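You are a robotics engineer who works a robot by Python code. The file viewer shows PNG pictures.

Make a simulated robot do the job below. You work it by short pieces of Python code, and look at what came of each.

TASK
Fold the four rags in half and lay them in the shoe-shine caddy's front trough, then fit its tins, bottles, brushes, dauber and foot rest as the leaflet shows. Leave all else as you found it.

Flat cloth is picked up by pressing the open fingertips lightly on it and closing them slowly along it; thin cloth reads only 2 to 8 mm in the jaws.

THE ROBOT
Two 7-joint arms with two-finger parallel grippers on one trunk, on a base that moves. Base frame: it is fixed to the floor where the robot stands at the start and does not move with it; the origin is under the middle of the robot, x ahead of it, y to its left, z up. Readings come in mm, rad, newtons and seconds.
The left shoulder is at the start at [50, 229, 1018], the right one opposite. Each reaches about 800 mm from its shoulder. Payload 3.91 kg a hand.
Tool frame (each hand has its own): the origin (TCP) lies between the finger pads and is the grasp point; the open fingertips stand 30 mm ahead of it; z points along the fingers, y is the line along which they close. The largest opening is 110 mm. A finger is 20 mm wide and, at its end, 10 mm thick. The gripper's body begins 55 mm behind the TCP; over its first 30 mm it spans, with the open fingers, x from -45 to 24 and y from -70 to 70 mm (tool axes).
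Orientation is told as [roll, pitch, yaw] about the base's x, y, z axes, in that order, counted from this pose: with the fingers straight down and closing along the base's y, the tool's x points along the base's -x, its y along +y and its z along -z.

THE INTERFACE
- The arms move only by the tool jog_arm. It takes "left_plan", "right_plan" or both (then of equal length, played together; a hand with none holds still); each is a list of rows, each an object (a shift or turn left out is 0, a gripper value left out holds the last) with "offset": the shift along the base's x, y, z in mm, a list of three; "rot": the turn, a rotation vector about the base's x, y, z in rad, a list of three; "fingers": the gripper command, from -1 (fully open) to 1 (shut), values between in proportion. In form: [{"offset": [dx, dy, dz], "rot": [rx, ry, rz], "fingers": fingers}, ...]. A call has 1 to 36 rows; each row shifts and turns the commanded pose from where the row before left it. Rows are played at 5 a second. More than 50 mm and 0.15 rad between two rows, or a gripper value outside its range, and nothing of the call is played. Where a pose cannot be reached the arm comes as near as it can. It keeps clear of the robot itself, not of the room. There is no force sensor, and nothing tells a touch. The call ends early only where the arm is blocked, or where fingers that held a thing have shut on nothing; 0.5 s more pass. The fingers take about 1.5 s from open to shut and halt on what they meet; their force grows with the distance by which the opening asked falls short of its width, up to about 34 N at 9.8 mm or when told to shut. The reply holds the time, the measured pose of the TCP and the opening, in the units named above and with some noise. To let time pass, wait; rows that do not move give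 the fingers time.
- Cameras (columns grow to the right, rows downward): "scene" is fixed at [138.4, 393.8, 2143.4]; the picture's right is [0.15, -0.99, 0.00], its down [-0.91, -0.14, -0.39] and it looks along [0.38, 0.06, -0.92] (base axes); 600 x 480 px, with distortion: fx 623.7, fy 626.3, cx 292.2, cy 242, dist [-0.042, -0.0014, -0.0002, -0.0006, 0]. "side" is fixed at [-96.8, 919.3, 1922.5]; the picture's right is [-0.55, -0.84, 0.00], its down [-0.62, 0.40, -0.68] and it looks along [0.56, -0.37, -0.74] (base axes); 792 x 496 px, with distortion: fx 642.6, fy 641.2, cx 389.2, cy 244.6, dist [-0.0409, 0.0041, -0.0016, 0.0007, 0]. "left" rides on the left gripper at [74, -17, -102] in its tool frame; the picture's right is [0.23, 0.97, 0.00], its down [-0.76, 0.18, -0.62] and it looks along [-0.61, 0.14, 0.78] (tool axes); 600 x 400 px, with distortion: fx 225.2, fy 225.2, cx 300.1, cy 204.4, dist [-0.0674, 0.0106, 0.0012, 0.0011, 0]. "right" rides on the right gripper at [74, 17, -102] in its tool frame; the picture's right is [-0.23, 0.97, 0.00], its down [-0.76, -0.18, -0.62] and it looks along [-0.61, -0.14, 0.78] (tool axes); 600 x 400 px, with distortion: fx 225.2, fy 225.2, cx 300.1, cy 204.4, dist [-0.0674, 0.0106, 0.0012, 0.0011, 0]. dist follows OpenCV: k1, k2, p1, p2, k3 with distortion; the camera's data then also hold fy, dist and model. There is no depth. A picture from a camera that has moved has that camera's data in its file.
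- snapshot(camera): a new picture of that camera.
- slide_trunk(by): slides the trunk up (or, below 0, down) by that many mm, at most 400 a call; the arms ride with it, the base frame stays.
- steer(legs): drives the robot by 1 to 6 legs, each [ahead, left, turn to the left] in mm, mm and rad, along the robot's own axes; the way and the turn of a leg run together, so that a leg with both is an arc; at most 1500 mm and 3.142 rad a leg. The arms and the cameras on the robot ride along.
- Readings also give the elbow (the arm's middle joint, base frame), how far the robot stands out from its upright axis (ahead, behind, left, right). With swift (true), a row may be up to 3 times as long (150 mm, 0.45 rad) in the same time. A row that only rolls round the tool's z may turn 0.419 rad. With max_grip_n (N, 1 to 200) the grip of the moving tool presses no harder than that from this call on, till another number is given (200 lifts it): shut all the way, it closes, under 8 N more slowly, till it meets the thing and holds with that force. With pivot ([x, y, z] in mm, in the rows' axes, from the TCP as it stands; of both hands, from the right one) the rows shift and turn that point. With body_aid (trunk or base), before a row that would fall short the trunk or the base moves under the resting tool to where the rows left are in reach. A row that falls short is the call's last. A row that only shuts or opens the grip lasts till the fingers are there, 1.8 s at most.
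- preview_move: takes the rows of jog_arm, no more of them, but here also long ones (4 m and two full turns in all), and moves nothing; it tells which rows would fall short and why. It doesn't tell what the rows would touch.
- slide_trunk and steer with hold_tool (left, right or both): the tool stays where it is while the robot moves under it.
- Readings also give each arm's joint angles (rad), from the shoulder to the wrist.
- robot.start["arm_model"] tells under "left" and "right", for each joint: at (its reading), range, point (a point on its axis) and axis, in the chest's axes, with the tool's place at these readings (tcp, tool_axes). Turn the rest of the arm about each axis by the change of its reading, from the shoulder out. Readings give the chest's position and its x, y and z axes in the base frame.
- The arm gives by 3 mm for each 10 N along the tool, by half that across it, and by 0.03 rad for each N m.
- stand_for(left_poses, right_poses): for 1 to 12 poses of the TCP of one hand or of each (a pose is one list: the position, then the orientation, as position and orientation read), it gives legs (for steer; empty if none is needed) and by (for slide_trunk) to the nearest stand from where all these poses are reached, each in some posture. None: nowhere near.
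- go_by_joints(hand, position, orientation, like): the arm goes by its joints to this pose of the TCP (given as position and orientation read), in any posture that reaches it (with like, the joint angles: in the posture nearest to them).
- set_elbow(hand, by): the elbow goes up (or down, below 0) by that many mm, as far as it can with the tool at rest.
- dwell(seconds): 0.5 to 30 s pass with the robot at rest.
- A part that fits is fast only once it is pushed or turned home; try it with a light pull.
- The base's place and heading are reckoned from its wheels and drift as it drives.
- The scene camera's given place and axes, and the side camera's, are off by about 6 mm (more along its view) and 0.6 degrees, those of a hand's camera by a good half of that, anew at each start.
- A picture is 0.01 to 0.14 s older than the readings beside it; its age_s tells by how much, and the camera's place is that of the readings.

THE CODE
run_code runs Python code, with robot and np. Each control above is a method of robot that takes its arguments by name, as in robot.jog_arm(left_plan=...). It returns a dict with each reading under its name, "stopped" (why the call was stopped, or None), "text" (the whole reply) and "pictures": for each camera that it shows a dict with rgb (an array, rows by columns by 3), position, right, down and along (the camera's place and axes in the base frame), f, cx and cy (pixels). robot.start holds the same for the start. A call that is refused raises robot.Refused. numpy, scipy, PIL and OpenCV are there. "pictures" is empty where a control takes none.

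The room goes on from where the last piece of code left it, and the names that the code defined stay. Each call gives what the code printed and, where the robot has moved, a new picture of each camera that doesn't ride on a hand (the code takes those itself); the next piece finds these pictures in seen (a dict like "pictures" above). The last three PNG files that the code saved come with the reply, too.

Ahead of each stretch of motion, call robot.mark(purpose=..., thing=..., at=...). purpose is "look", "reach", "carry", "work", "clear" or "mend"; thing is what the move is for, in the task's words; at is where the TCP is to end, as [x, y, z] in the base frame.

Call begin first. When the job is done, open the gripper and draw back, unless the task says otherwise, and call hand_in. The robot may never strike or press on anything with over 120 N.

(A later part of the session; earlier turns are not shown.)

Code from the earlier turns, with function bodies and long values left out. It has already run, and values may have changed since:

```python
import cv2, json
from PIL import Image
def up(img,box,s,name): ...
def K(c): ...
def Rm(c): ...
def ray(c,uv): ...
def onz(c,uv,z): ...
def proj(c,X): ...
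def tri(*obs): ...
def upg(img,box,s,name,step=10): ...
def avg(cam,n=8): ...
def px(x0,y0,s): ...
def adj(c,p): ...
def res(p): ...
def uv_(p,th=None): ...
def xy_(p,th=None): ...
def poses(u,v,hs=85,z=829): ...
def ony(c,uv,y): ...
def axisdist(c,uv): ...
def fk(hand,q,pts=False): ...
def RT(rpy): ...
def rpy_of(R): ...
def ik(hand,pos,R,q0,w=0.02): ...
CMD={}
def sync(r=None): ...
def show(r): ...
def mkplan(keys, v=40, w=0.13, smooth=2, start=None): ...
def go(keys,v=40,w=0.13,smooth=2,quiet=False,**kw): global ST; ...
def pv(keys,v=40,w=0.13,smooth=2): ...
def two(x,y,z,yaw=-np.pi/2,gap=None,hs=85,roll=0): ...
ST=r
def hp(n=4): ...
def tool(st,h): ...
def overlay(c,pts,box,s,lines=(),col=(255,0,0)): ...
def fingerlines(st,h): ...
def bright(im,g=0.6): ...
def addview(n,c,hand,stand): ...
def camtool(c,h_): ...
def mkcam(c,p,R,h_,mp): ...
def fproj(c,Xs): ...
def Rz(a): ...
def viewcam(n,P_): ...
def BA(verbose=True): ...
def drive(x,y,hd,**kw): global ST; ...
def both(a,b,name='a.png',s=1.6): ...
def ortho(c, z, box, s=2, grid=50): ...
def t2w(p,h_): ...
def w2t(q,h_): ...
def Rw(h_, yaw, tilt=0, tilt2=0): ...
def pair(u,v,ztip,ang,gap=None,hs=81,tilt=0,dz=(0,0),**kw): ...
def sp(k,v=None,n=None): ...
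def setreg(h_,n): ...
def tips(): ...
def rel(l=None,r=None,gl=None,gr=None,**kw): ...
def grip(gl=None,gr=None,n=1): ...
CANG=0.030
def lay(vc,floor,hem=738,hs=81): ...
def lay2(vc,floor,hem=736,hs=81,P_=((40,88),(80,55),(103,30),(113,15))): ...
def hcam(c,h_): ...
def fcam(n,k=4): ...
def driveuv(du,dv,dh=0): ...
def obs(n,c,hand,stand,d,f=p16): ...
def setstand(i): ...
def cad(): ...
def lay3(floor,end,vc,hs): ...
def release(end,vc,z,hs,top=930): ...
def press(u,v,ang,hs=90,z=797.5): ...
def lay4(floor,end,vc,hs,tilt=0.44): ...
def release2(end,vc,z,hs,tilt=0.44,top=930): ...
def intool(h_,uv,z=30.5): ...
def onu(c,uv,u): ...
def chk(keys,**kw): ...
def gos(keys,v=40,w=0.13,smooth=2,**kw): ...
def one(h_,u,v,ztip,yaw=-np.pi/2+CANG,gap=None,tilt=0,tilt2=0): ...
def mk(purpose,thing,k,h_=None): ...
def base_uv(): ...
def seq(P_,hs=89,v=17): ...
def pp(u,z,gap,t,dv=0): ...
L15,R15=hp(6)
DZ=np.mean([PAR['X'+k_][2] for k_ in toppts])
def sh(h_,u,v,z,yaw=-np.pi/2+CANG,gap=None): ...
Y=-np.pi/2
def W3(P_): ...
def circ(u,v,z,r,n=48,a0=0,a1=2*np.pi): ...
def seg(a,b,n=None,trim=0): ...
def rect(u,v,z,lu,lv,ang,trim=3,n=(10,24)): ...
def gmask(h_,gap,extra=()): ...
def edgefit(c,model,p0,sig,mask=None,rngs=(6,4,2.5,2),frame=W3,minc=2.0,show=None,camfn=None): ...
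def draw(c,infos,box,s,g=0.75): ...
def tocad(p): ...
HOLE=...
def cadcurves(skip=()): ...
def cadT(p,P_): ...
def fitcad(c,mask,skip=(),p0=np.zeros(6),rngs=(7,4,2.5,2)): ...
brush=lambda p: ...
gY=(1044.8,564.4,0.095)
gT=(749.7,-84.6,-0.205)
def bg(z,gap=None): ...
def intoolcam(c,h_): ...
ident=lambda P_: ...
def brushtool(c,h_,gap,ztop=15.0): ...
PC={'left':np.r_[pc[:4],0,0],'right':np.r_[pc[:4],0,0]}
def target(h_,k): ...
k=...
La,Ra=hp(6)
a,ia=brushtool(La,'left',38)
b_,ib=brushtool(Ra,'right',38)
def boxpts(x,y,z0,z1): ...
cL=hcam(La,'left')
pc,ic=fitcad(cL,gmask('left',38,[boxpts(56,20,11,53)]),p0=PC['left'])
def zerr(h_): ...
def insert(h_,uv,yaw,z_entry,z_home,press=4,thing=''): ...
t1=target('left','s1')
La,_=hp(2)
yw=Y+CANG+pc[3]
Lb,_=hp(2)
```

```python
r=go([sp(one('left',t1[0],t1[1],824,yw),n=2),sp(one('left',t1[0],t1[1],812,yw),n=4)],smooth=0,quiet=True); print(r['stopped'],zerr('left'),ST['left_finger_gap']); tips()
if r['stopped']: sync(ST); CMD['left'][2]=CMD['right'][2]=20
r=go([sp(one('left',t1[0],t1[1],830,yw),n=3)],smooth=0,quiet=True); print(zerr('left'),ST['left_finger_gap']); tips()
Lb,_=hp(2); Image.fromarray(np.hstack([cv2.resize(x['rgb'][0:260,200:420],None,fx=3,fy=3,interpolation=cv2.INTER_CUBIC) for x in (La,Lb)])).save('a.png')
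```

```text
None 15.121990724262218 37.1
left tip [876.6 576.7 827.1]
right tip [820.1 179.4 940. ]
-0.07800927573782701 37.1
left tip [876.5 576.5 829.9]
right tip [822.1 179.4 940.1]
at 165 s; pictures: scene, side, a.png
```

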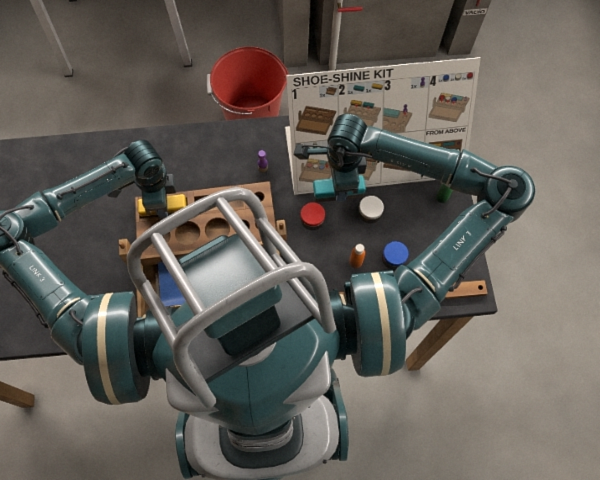

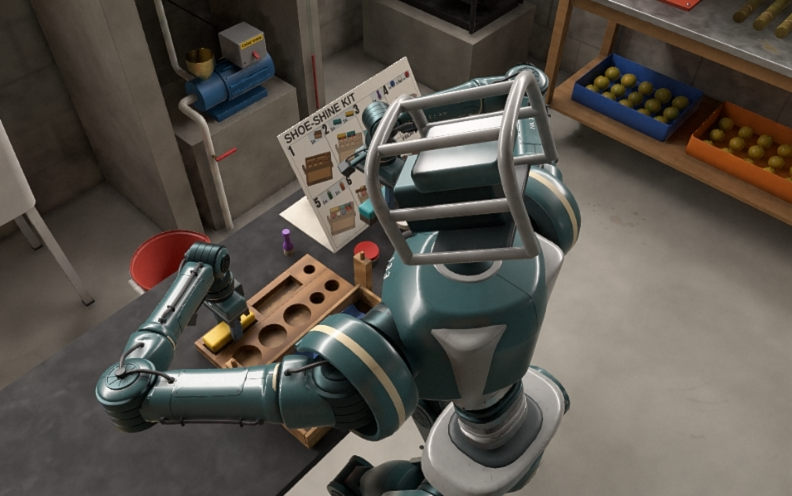

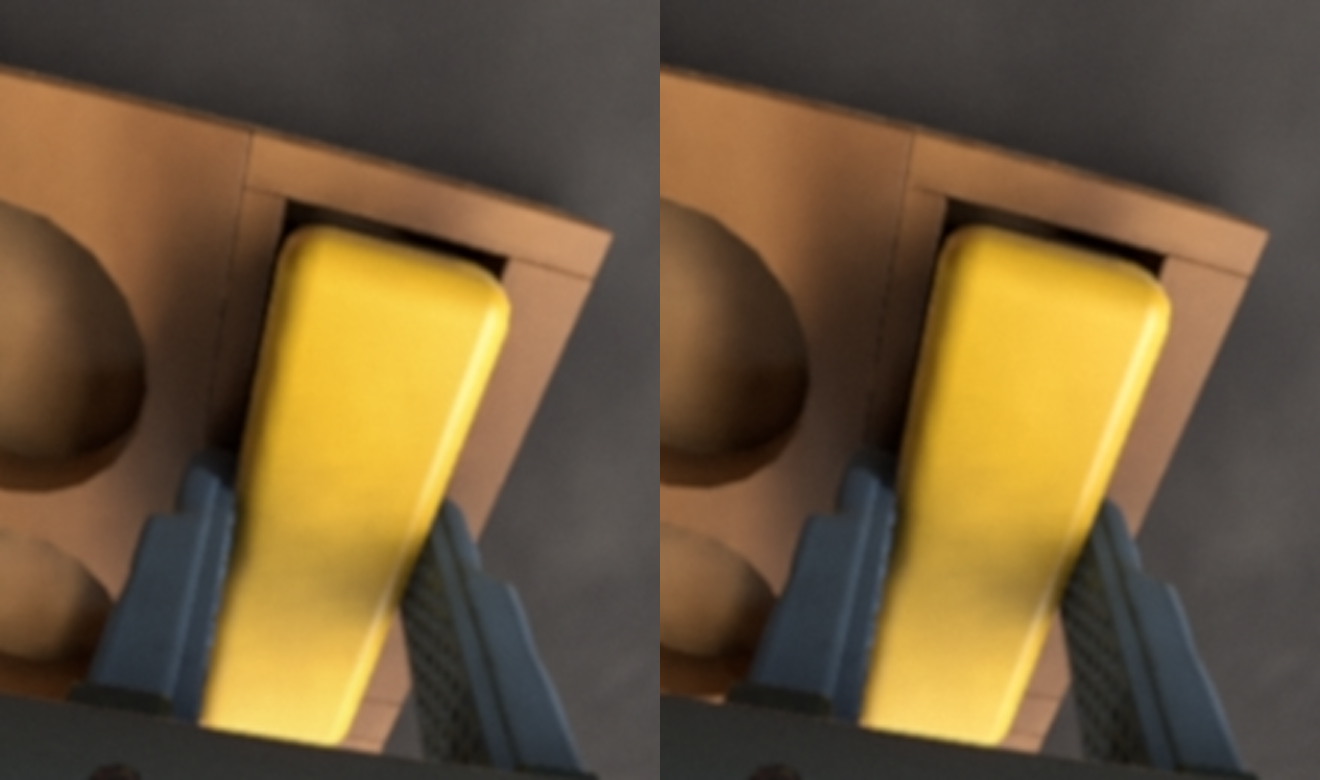

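```python
mk('clear','yellow brush',one('left',900,640,930),'left')
r=go([sp(one('left',t1[0],t1[1],826.3,yw),n=1),grip(gl=54)],smooth=0,quiet=True)
t2=target('right','s2')+[1.5,0,0]
mk('carry','teal brush to the right slot',one('right',t2[0],t2[1],829))
k=[sp({**one('left',t1[0],t1[1],870,yw),**one('right',826,225,938)},25),
   {**one('left',895,630,925,yw,50),**one('right',838,315,925)},
   {**one('left',910,660,935,yw,46),**one('right',t2[0]-3,t2[1]-12,885)},
   sp(one('right',t2[0],t2[1],858),20)]
r=gos(k)
La,Ra=hp(6)
cR=hcam(Ra,'right')
pc,ic=fitcad(cR,gmask('right',38,[boxpts(56,20,11,53)]),skip=('s1',),p0=PC['right']); print('caddy',np.round(pc,3),ic['n'],ic['med'])
Image.fromarray(draw(cR,[ic],(50,0,500,280),3)).save('a.png')
cL=hcam(La,'left')
pcl,icl=fitcad(cL,gmask('left',46),skip=('s1','s2'),p0=PC['left']); print('caddy L',np.round(pcl,3),icl['n'],icl['med'])
Image.fromarray(draw(cL,[icl],(50,0,500,280),3)).save('b.png')
```

```text
13 rows: every row is in reach
t 168.6 stopped None base [316.0, 483.3, 0.259] chest [312.8, 483.7, 1136.2]
left [712.9, 864.0, 967.9] [0.002, -0.002, -1.283] gap 46.4 err [ 0.2 -0.7  0.4] q [ 1.56  0.91 -1.49  1.69  1.57 -1.64 -0.76] elb [ 443.  995. 1136.]
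right [735.7, 649.3, 885.7] [0.002, 0.002, -1.29] gap 37.1 err [-0.3 -0.7 -0.2] q [ 1.56  0.07 -1.75  1.4  -1.55  1.39 -0.26] elb [ 720.  353. 1129.]
caddy [-1.866  0.246 -0.255  0.003 -0.009  0.011] 106 0.21
caddy L [ 1.923 -0.179 -0.275 -0.002  0.001 -0.002] 111 0.17
at 169 s; pictures: scene, side, a.png, b.png
```

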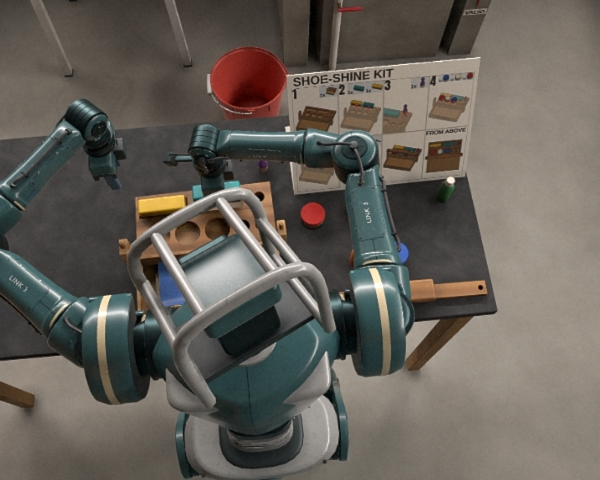

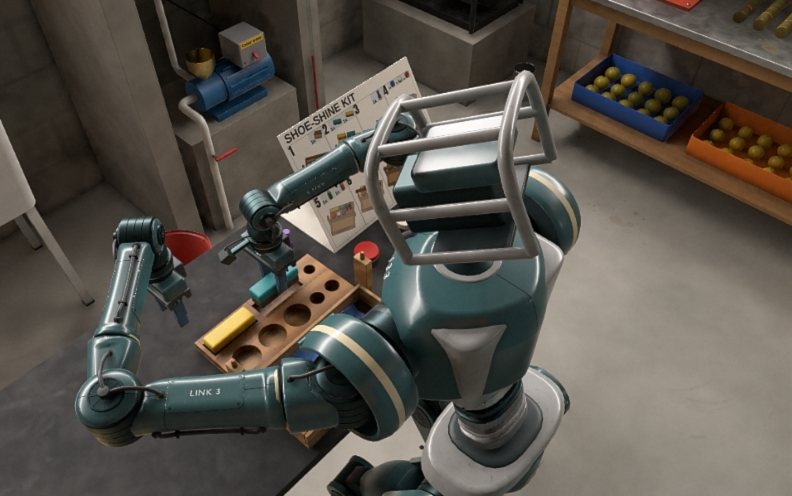

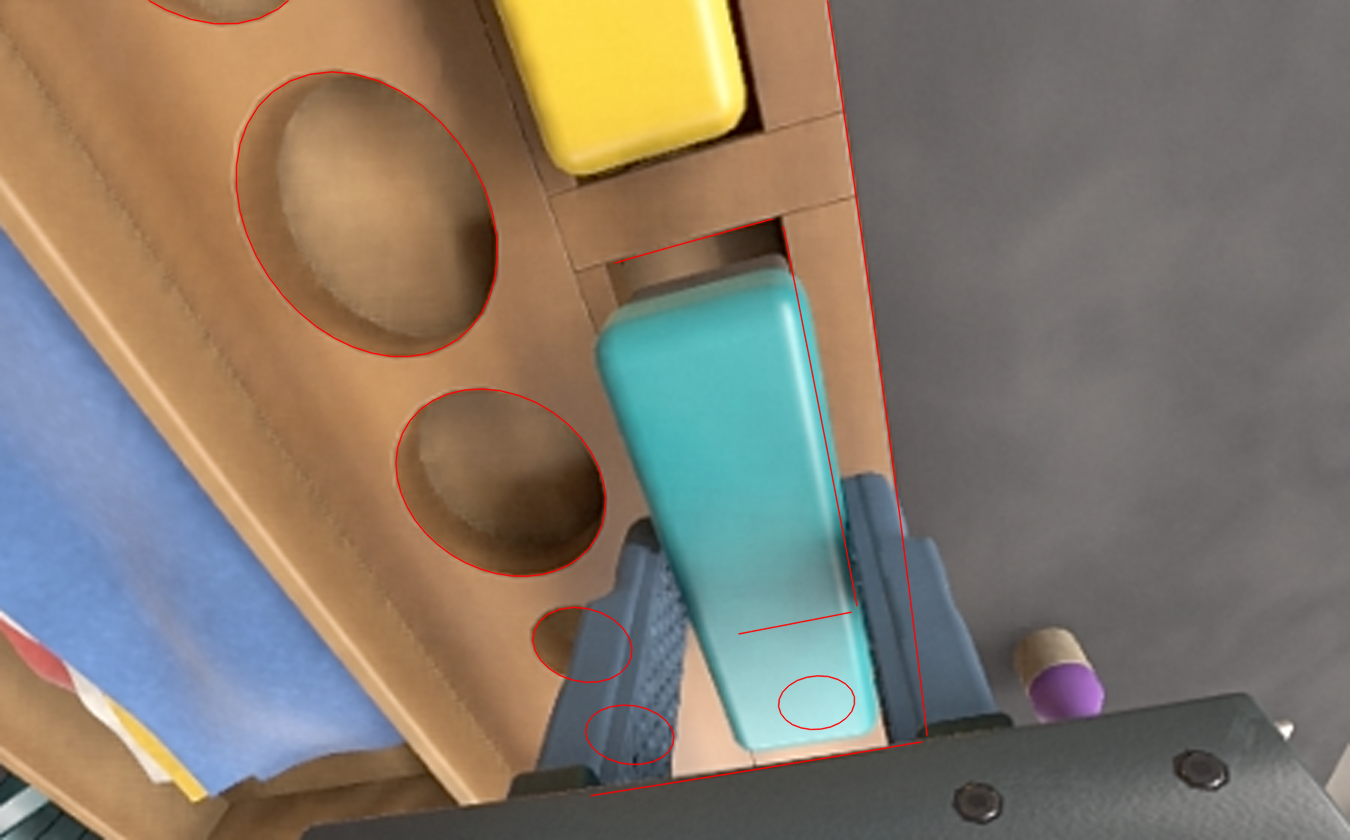

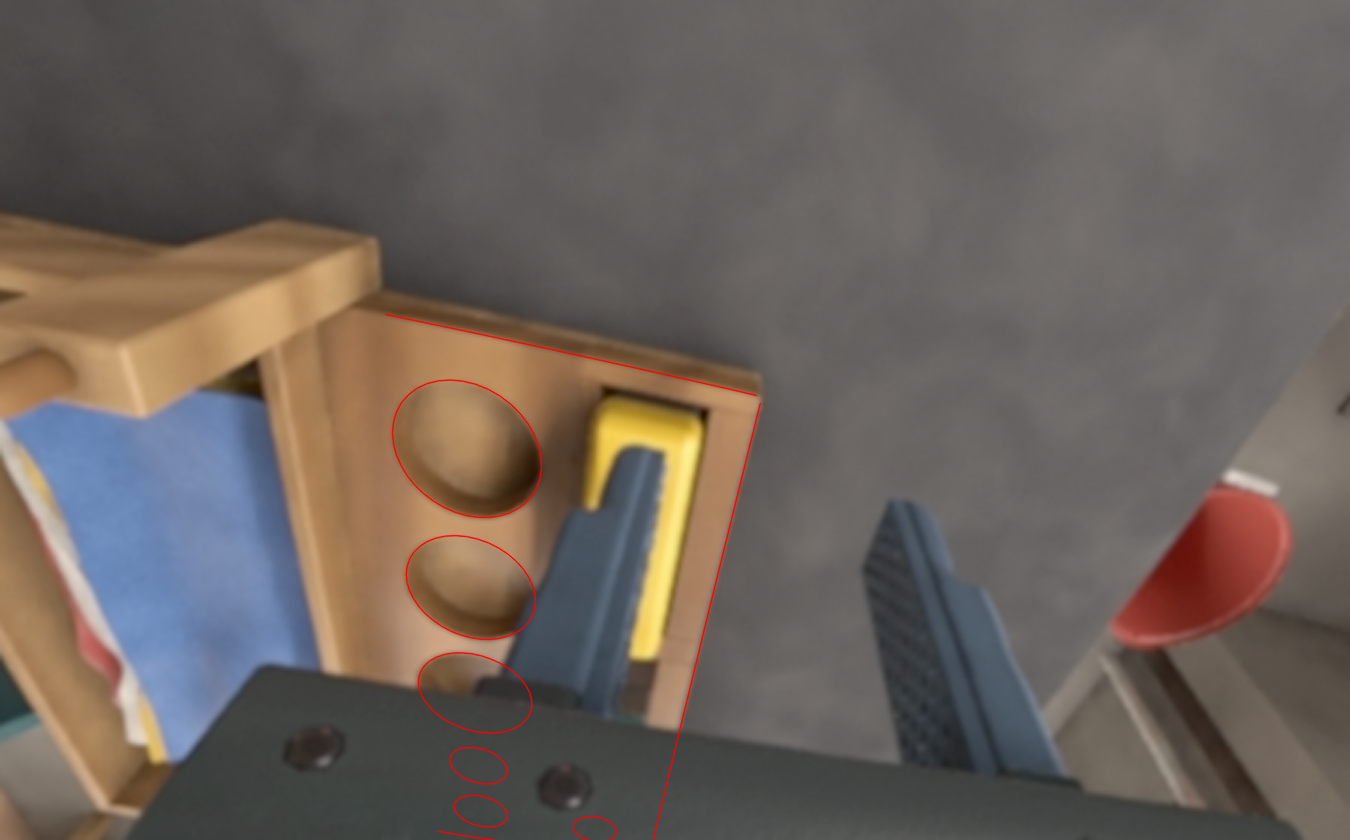

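```python
PC['left']=np.r_[pcl[:4],0,0]
t2=cadT(pc,[HOLE['s2'][0],HOLE['s2'][1],DZ])[0]+[0,0.6,0]; print(t2); PC['right']=np.r_[pc[:4],0,0]
yw2=Y+CANG+pc[3]+0.003
ok=insert('right',t2,yw2,844.5,827.0,press=4)
_,Ra=hp(2); up(Ra['rgb'],(150,0,450,260),4,'a.png')
```

```text
[876.56848763 448.96910241 823.01513304]
4 rows: every row is in reach
t 169.8 stopped None base [316.0, 483.3, 0.259] chest [312.8, 483.7, 1136.2]
left [712.9, 863.9, 967.8] [0.002, -0.002, -1.283] gap 46.4 err [ 0.2 -0.8  0.3] q [ 1.56  0.91 -1.49  1.69  1.57 -1.64 -0.76] elb [ 443.  995. 1136.]
right [732.2, 650.1, 867.8] [0.002, 0.003, -1.281] gap 37.1 err [ 0.1 -0.2 -0.1] q [ 1.53  0.06 -1.77  1.39 -1.57  1.36 -0.27] elb [ 720.  356. 1120.]
5 rows: every row is in reach
t 171.0 stopped None base [316.0, 483.3, 0.259] chest [312.3, 483.4, 1136.4]
left [712.5, 863.6, 968.3] [0.004, -0.002, -1.283] gap 46.4 err [-0.2 -1.1  0.8] q [ 1.56  0.91 -1.49  1.69  1.57 -1.64 -0.76] elb [ 443.  995. 1136.]
right [731.9, 650.1, 854.6] [0.002, 0.003, -1.281] gap 37.1 err [-0.2 -0.2  3.7] q [ 1.51  0.05 -1.79  1.38 -1.59  1.34 -0.27] elb [ 719.  357. 1113.]
left tip [909.6 658.9 935.8]
right tip [876.4 448.9 826.7]
at 171 s; pictures: scene, side, a.png
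```

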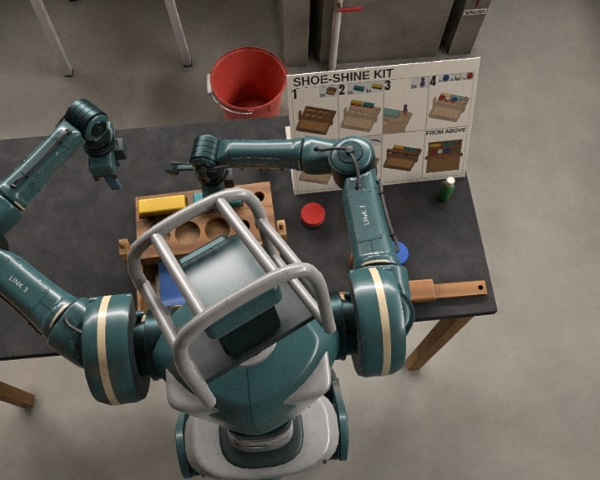

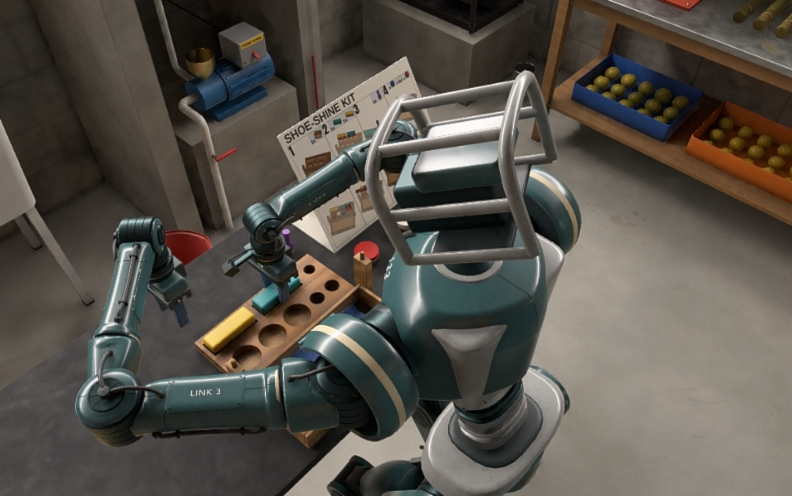

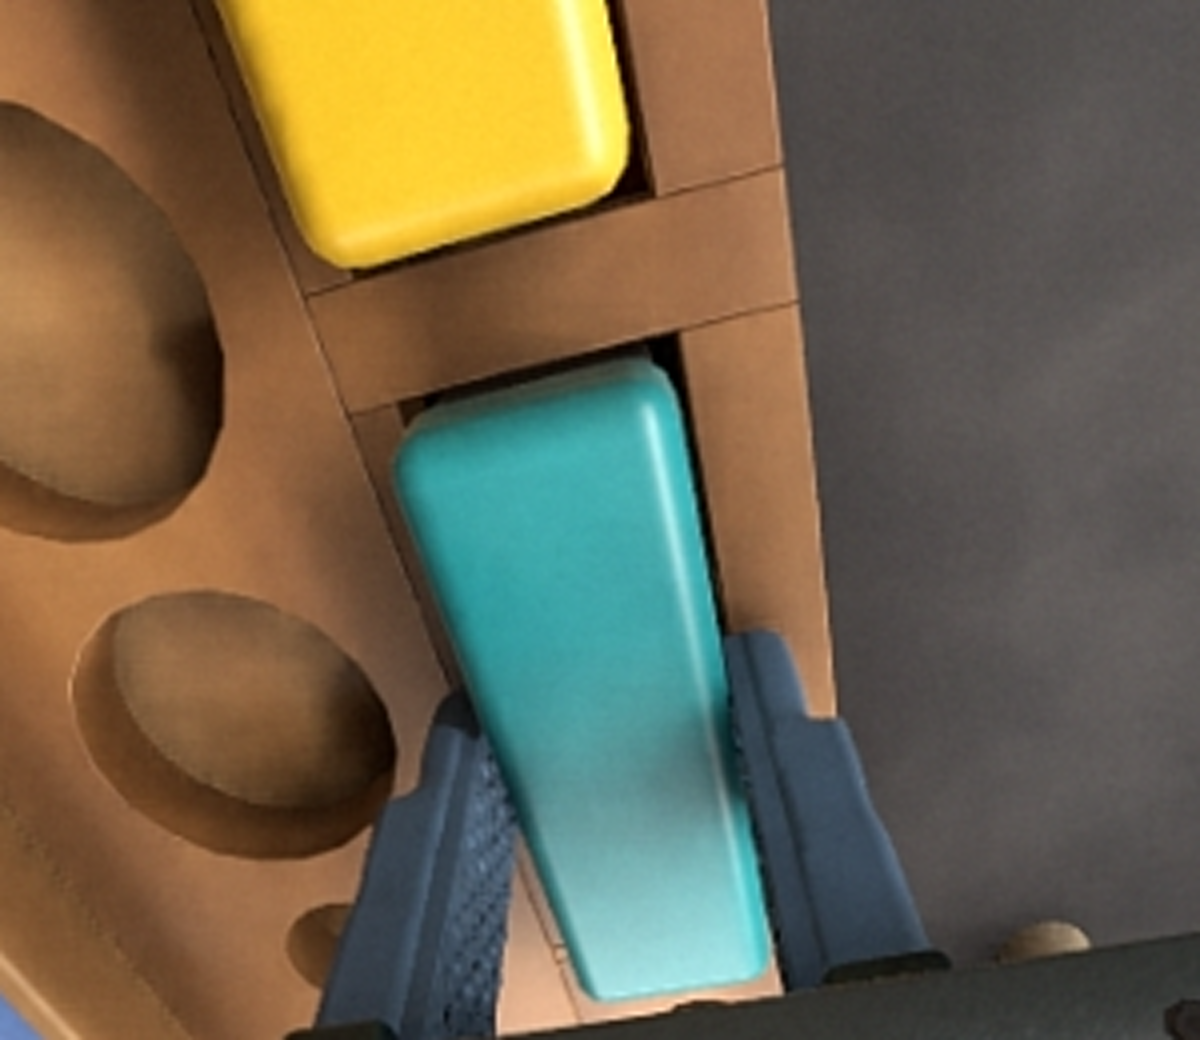

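```python
mk('clear','teal brush',one('right',860,420,900))
r=go([sp(one('right',t2[0],t2[1],826.5,yw2,54),n=1),grip(gr=54)],smooth=0,quiet=True)
mk('reach','dauber',one('left',971.5,337.5,852),'left')
k=[sp({**one('right',t2[0],t2[1]-2,870,yw2),**one('left',915,650,935)},25),
   {**one('right',840,330,915,gap=56),**one('left',945,540,930,gap=44)},
   {**one('right',815,200,935,gap=70),**one('left',968,400,920,gap=42)},
   {**one('right',740,90,925,gap=76),**one('left',971.5,339,900,gap=42)},
   {**one('right',704,60,900,gap=76),**one('left',971.5,337.5,890,gap=42)}]
r=gos(k)
La,Ra=hp(6); both(La,Ra)
cL,cR=hcam(La,'left'),hcam(Ra,'right')
pcl,icl=fitcad(cL,gmask('left',42),skip=('s1','s2'),p0=PC['left']); print('caddy L',np.round(pcl,3),icl['n'],icl['med'])
c15=hcam(R15,'right')
Image.fromarray(draw(cL,[icl],(30,0,430,280),3)).save('b.png')
upg(bright(La['rgb'],0.8),(260,90,360,200),9,'c.png')
```

```text
18 rows: every row is in reach
t 175.7 stopped None base [316.0, 483.3, 0.259] chest [312.9, 483.9, 1136.8]
left [853.1, 567.4, 923.0] [0.0, -0.002, -1.283] gap 43.7 err [-0.1 -0.6  0.5] q [ 1.51 -0.1  -1.54  0.86  1.5  -1.56 -0.58] elb [ 611.  747. 1118.]
right [662.6, 230.3, 928.3] [0.002, 0.002, -1.286] gap 76.4 err [-0.  -0.2  0.4] q [ 1.69  1.63 -1.77  2.44 -1.63  1.52 -0.78] elb [ 502.  -24. 1133.]
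caddy L [ 1.964 -1.01   0.891 -0.004  0.001 -0.003] 99 0.22
at 176 s; pictures: scene, side, a.png, b.png, c.png
```

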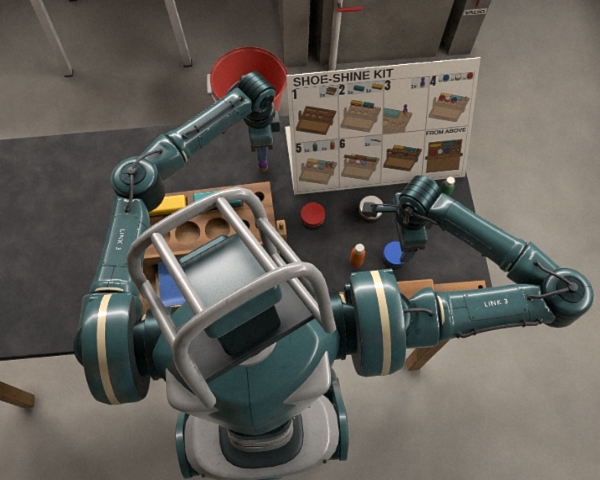

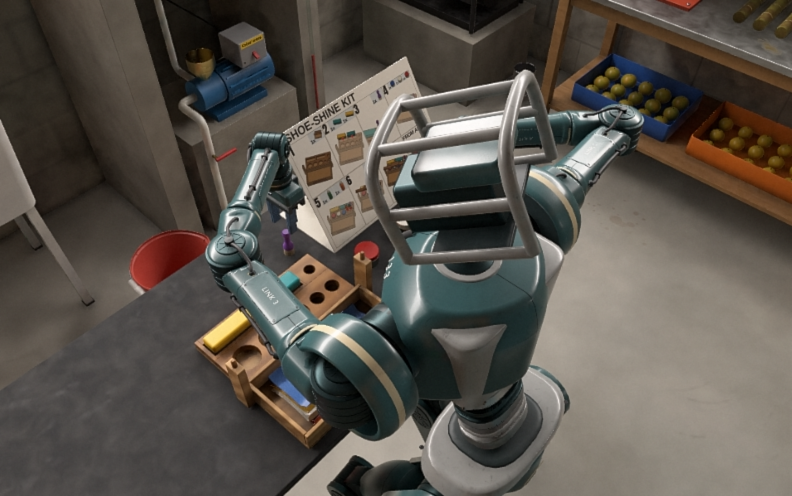

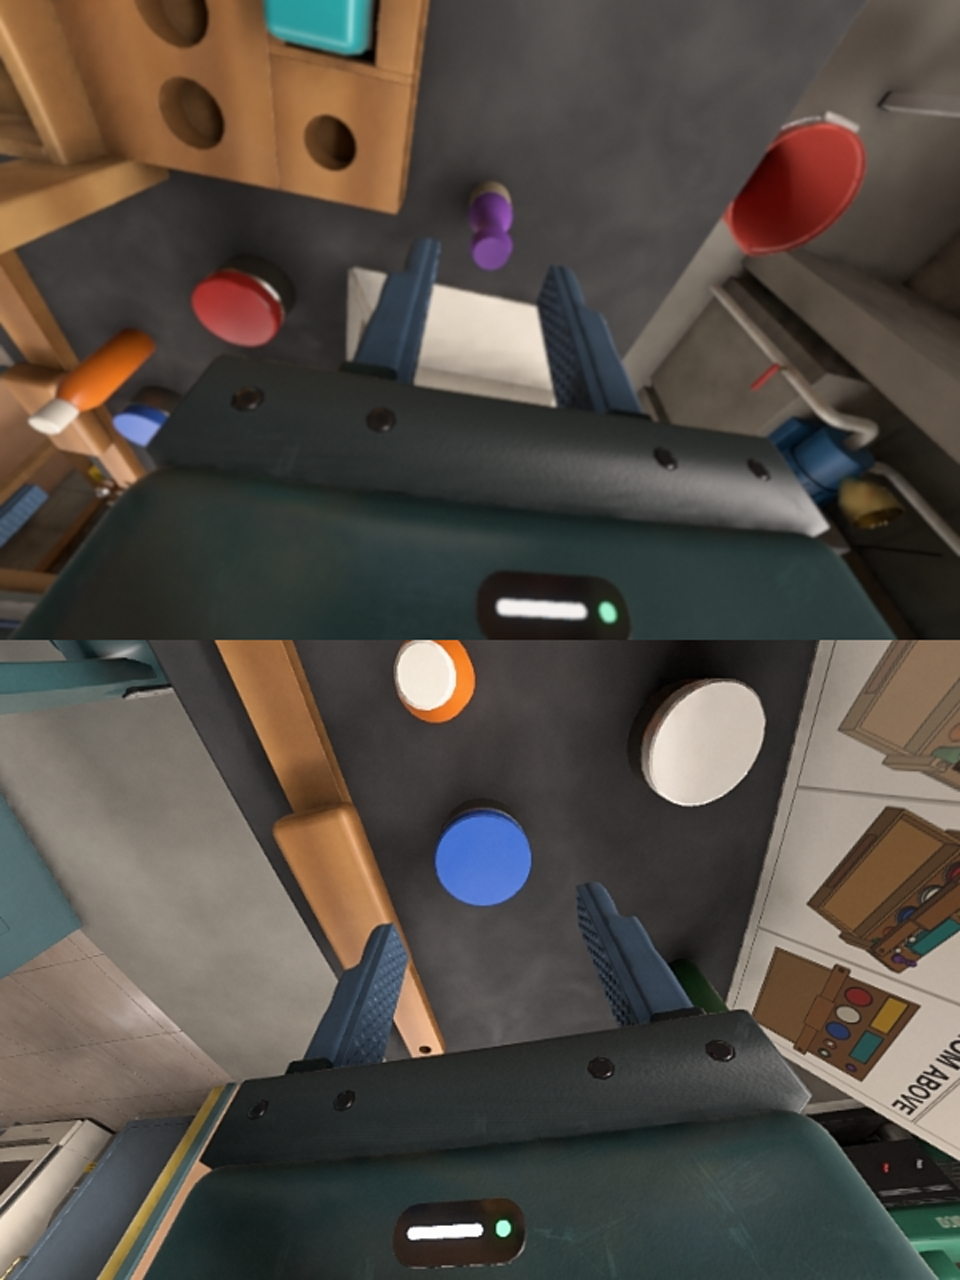

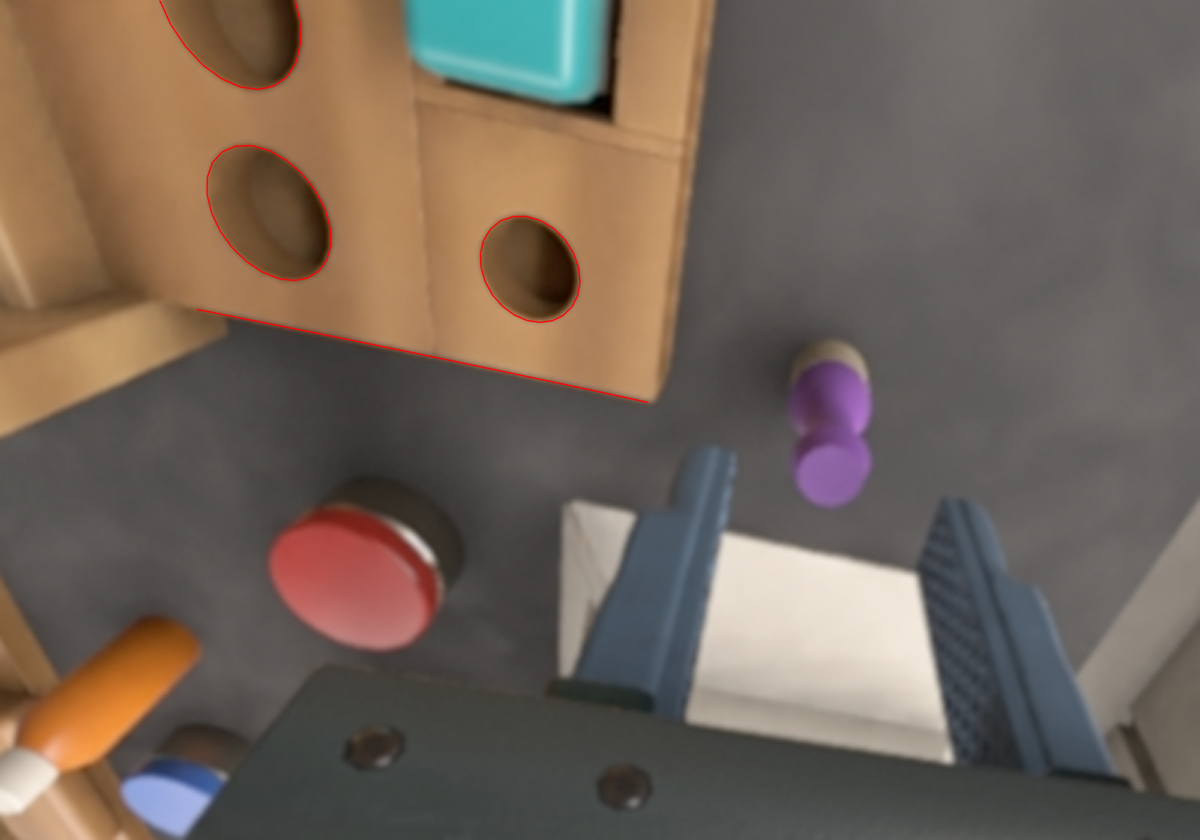

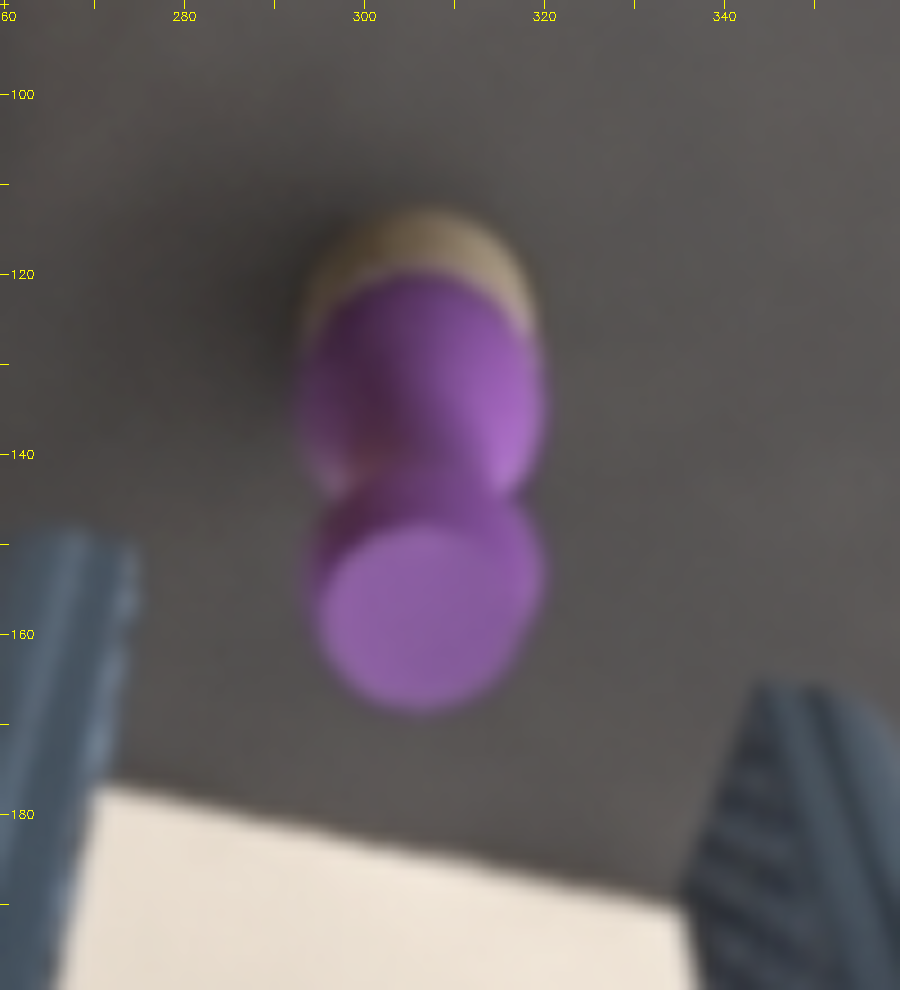

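```python
md=lambda p:[circ(p[0],p[1],p[2],p[3],32),circ(p[0],p[1],p[2]-70.3,p[4],16,np.pi/2-1.2,np.pi/2+1.4)]
pD,iD=edgefit(cL,md,[972.5,336.7,869.3,8,12],[4,4,1.5,1,1],None,(4,3,2),minc=1);print('dauber',np.round(pD,2),iD['med'])
def fitlid(c,uv,z=832.3,r=27.9,mask=None,rg=(8,5,3,2)):
    return edgefit(c,lambda p:[circ(p[0],p[1],p[2],p[3],48)],[uv[0],uv[1],z,r],[6,6,1.5,1.5],mask,rg,minc=1)
pR_,iR=fitlid(cL,(823.5,232));print('red',np.round(pR_,2),iR['med'])
pB,iB=fitlid(cR,(704,59));print('blue',np.round(pB,2),iB['med'])
pW,iW=fitlid(cR,(823,97.5));print('white',np.round(pW,2),iW['med'])
Image.fromarray(draw(cL,[iD,iR],(100,90,340,230),5)).save('a.png')
Image.fromarray(draw(cR,[iB,iW],(230,0,500,190),5)).save('b.png')
Image.fromarray(draw(c15,[dict(curves=[W3(circ(970.5,337.5,z,r_)) for z,r_ in ((868.6,8),(862,9.8),(798.3,12),(813,12),(823,12))])],(470,85,570,155),10)).save('c.png')
```

```text
dauber [971.49 335.   868.98   8.28  12.4 ] 0.16
red [821.4  229.96 832.48  27.83] 0.14
blue [701.79  59.85 832.3   27.95] 0.15
white [822.5   97.82 832.28  27.87] 0.32
at 176 s; pictures: a.png, b.png, c.png
```

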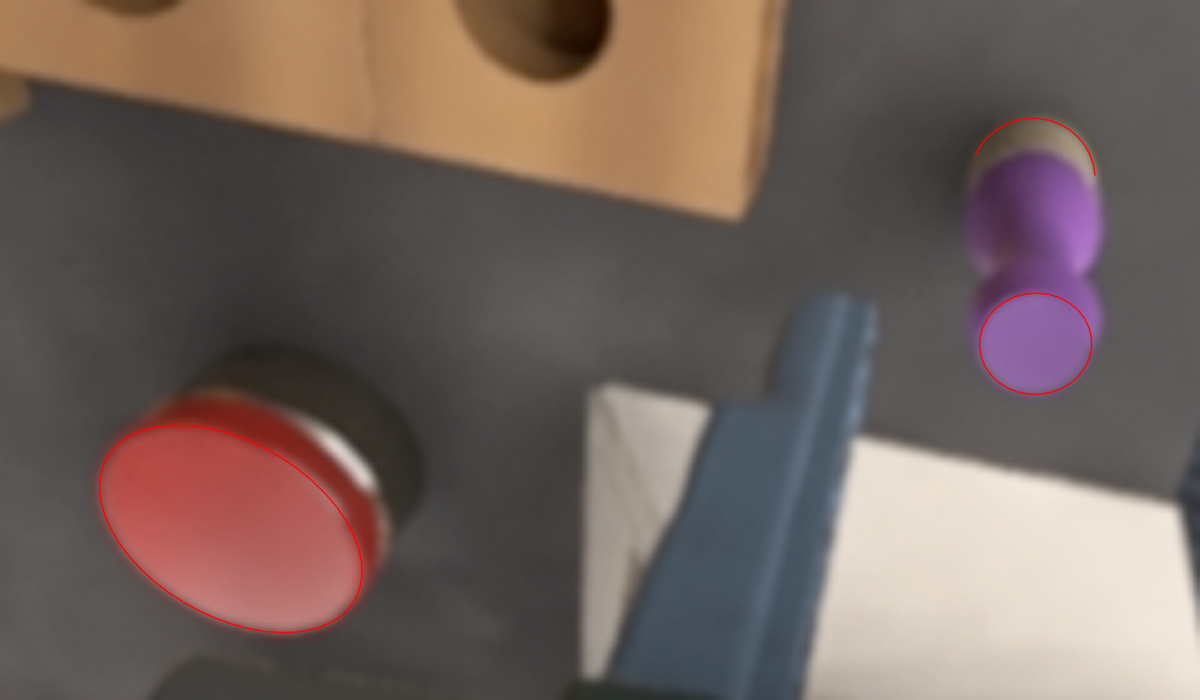

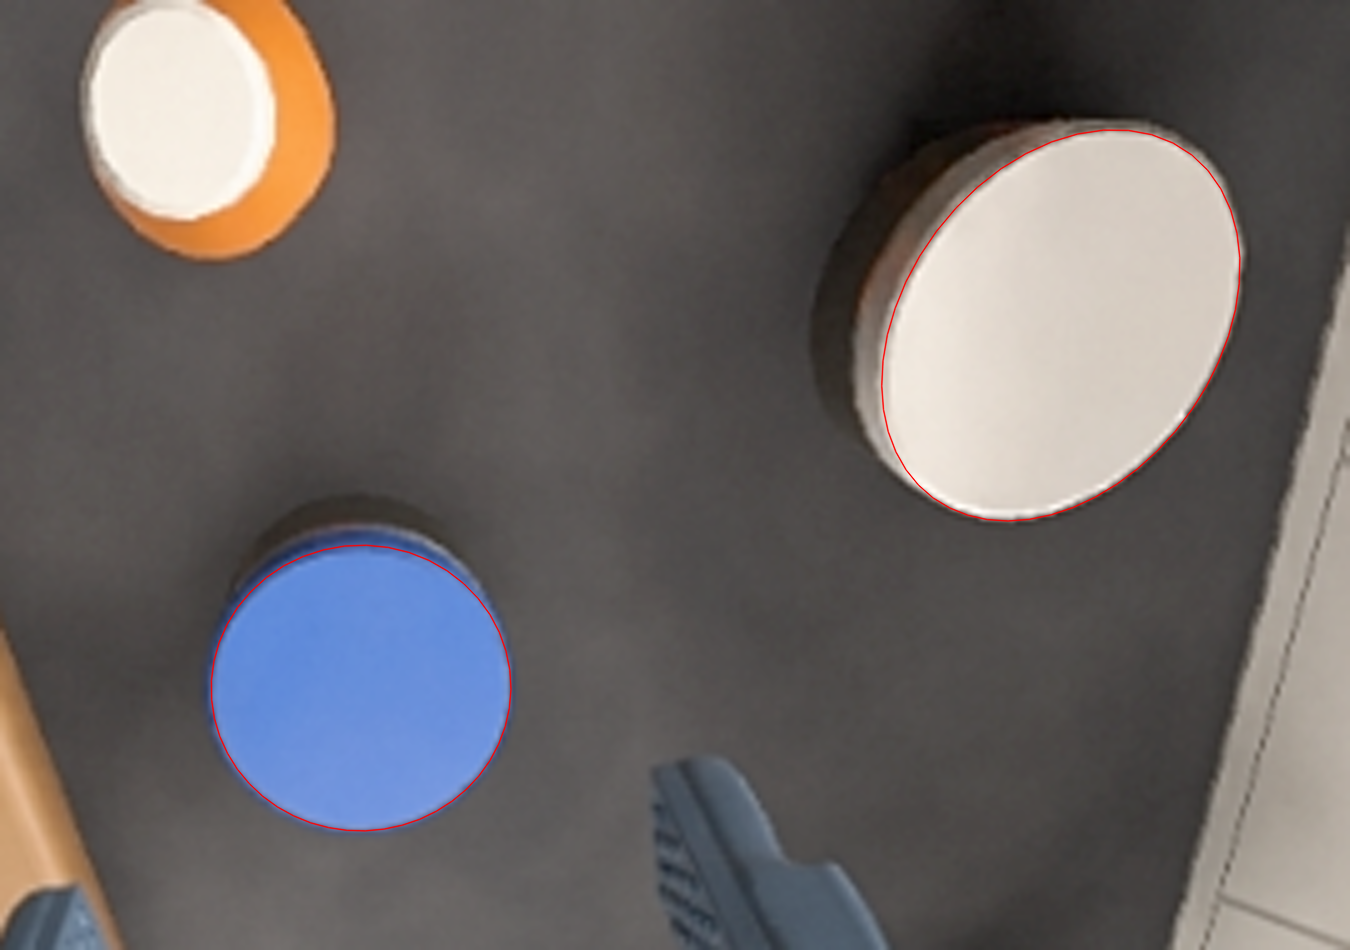

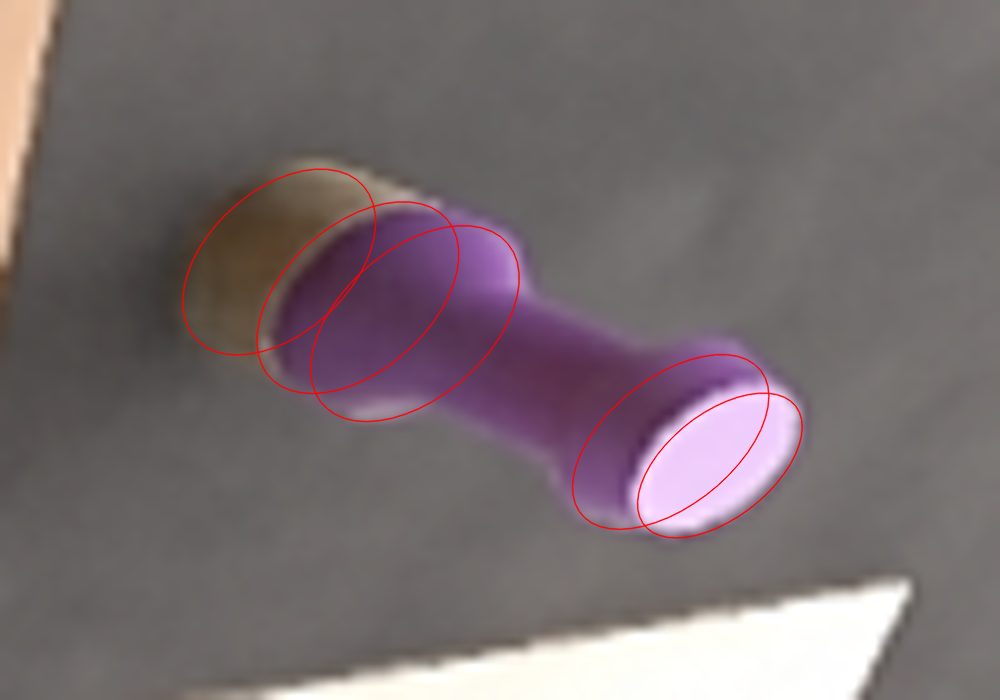

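```python
PC['left']=np.r_[pcl[:4],0,0]
r=gos([sp(one('left',pD[0],pD[1]+0.5,872,gap=40),12),sp(one('left',pD[0],pD[1]+0.5,848,gap=38),14),grip(gl=8)],smooth=1,max_grip_n=25)
td=target('left','d'); print(td)
mk('carry','dauber to its hole',one('left',td[0],td[1],856),'left')
if 17<r['left_finger_gap']<27:
    r=gos([sp(one('left',pD[0]-2,pD[1]+1,885),18),sp(one('left',935,343,898),25),sp(one('left',td[0]+4,td[1],893),25),sp(one('left',td[0],td[1]+0.5,884),10)])
La,_=hp(6); cL=hcam(La,'left')
pcl,icl=fitcad(cL,gmask('left',20,[boxpts(13,13,8,81)]),skip=('s1','s2'),p0=PC['left']); print('caddy L',np.round(pcl,3),icl['n'],icl['med'])
Image.fromarray(draw(cL,[icl],(130,0,430,260),4)).save('a.png')
Image.fromarray(draw(intoolcam(La,'left'),[dict(curves=[circ(0,0,z,r_) for z,r_ in ((9.5,8.2),(79.7,12.3))])],(260,110,360,220),9)).save('b.png')
```

```text
6 rows: every row is in reach
t 177.3 stopped None base [316.0, 483.3, 0.259] chest [312.9, 483.9, 1136.4]
left [853.6, 566.0, 881.0] [-0.002, 0.0, -1.283] gap 18.3 err [-0.1 -0.   0.5] q [ 1.45 -0.12 -1.6   0.82  1.5  -1.48 -0.6 ] elb [ 610.  740. 1100.]
right [662.7, 230.5, 928.4] [0.0, 0.002, -1.288] gap 76.4 err [0.1 0.  0.5] q [ 1.69  1.62 -1.77  2.44 -1.63  1.52 -0.78] elb [ 503.  -24. 1133.]
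[882.61298689 352.06044936 824.31547638]
10 rows: every row is in reach
t 179.8 stopped None base [316.0, 483.3, 0.259] chest [312.8, 484.2, 1135.4]
left [762.9, 560.0, 916.8] [-0.003, -0.004, -1.283] gap 18.3 err [-0.4 -0.3  0.3] q [ 1.5   0.11 -1.58  1.42  1.51 -1.55 -0.23] elb [ 598.  812. 1115.]
right [662.8, 230.3, 927.6] [0.0, 0.002, -1.288] gap 76.4 err [ 0.2 -0.2 -0.3] q [ 1.69  1.62 -1.77  2.44 -1.63  1.52 -0.78] elb [ 503.  -24. 1132.]
caddy L [ 0.993 -2.277 -2.103 -0.005 -0.008 -0.039] 83 0.13
at 180 s; pictures: scene, side, a.png, b.png
```

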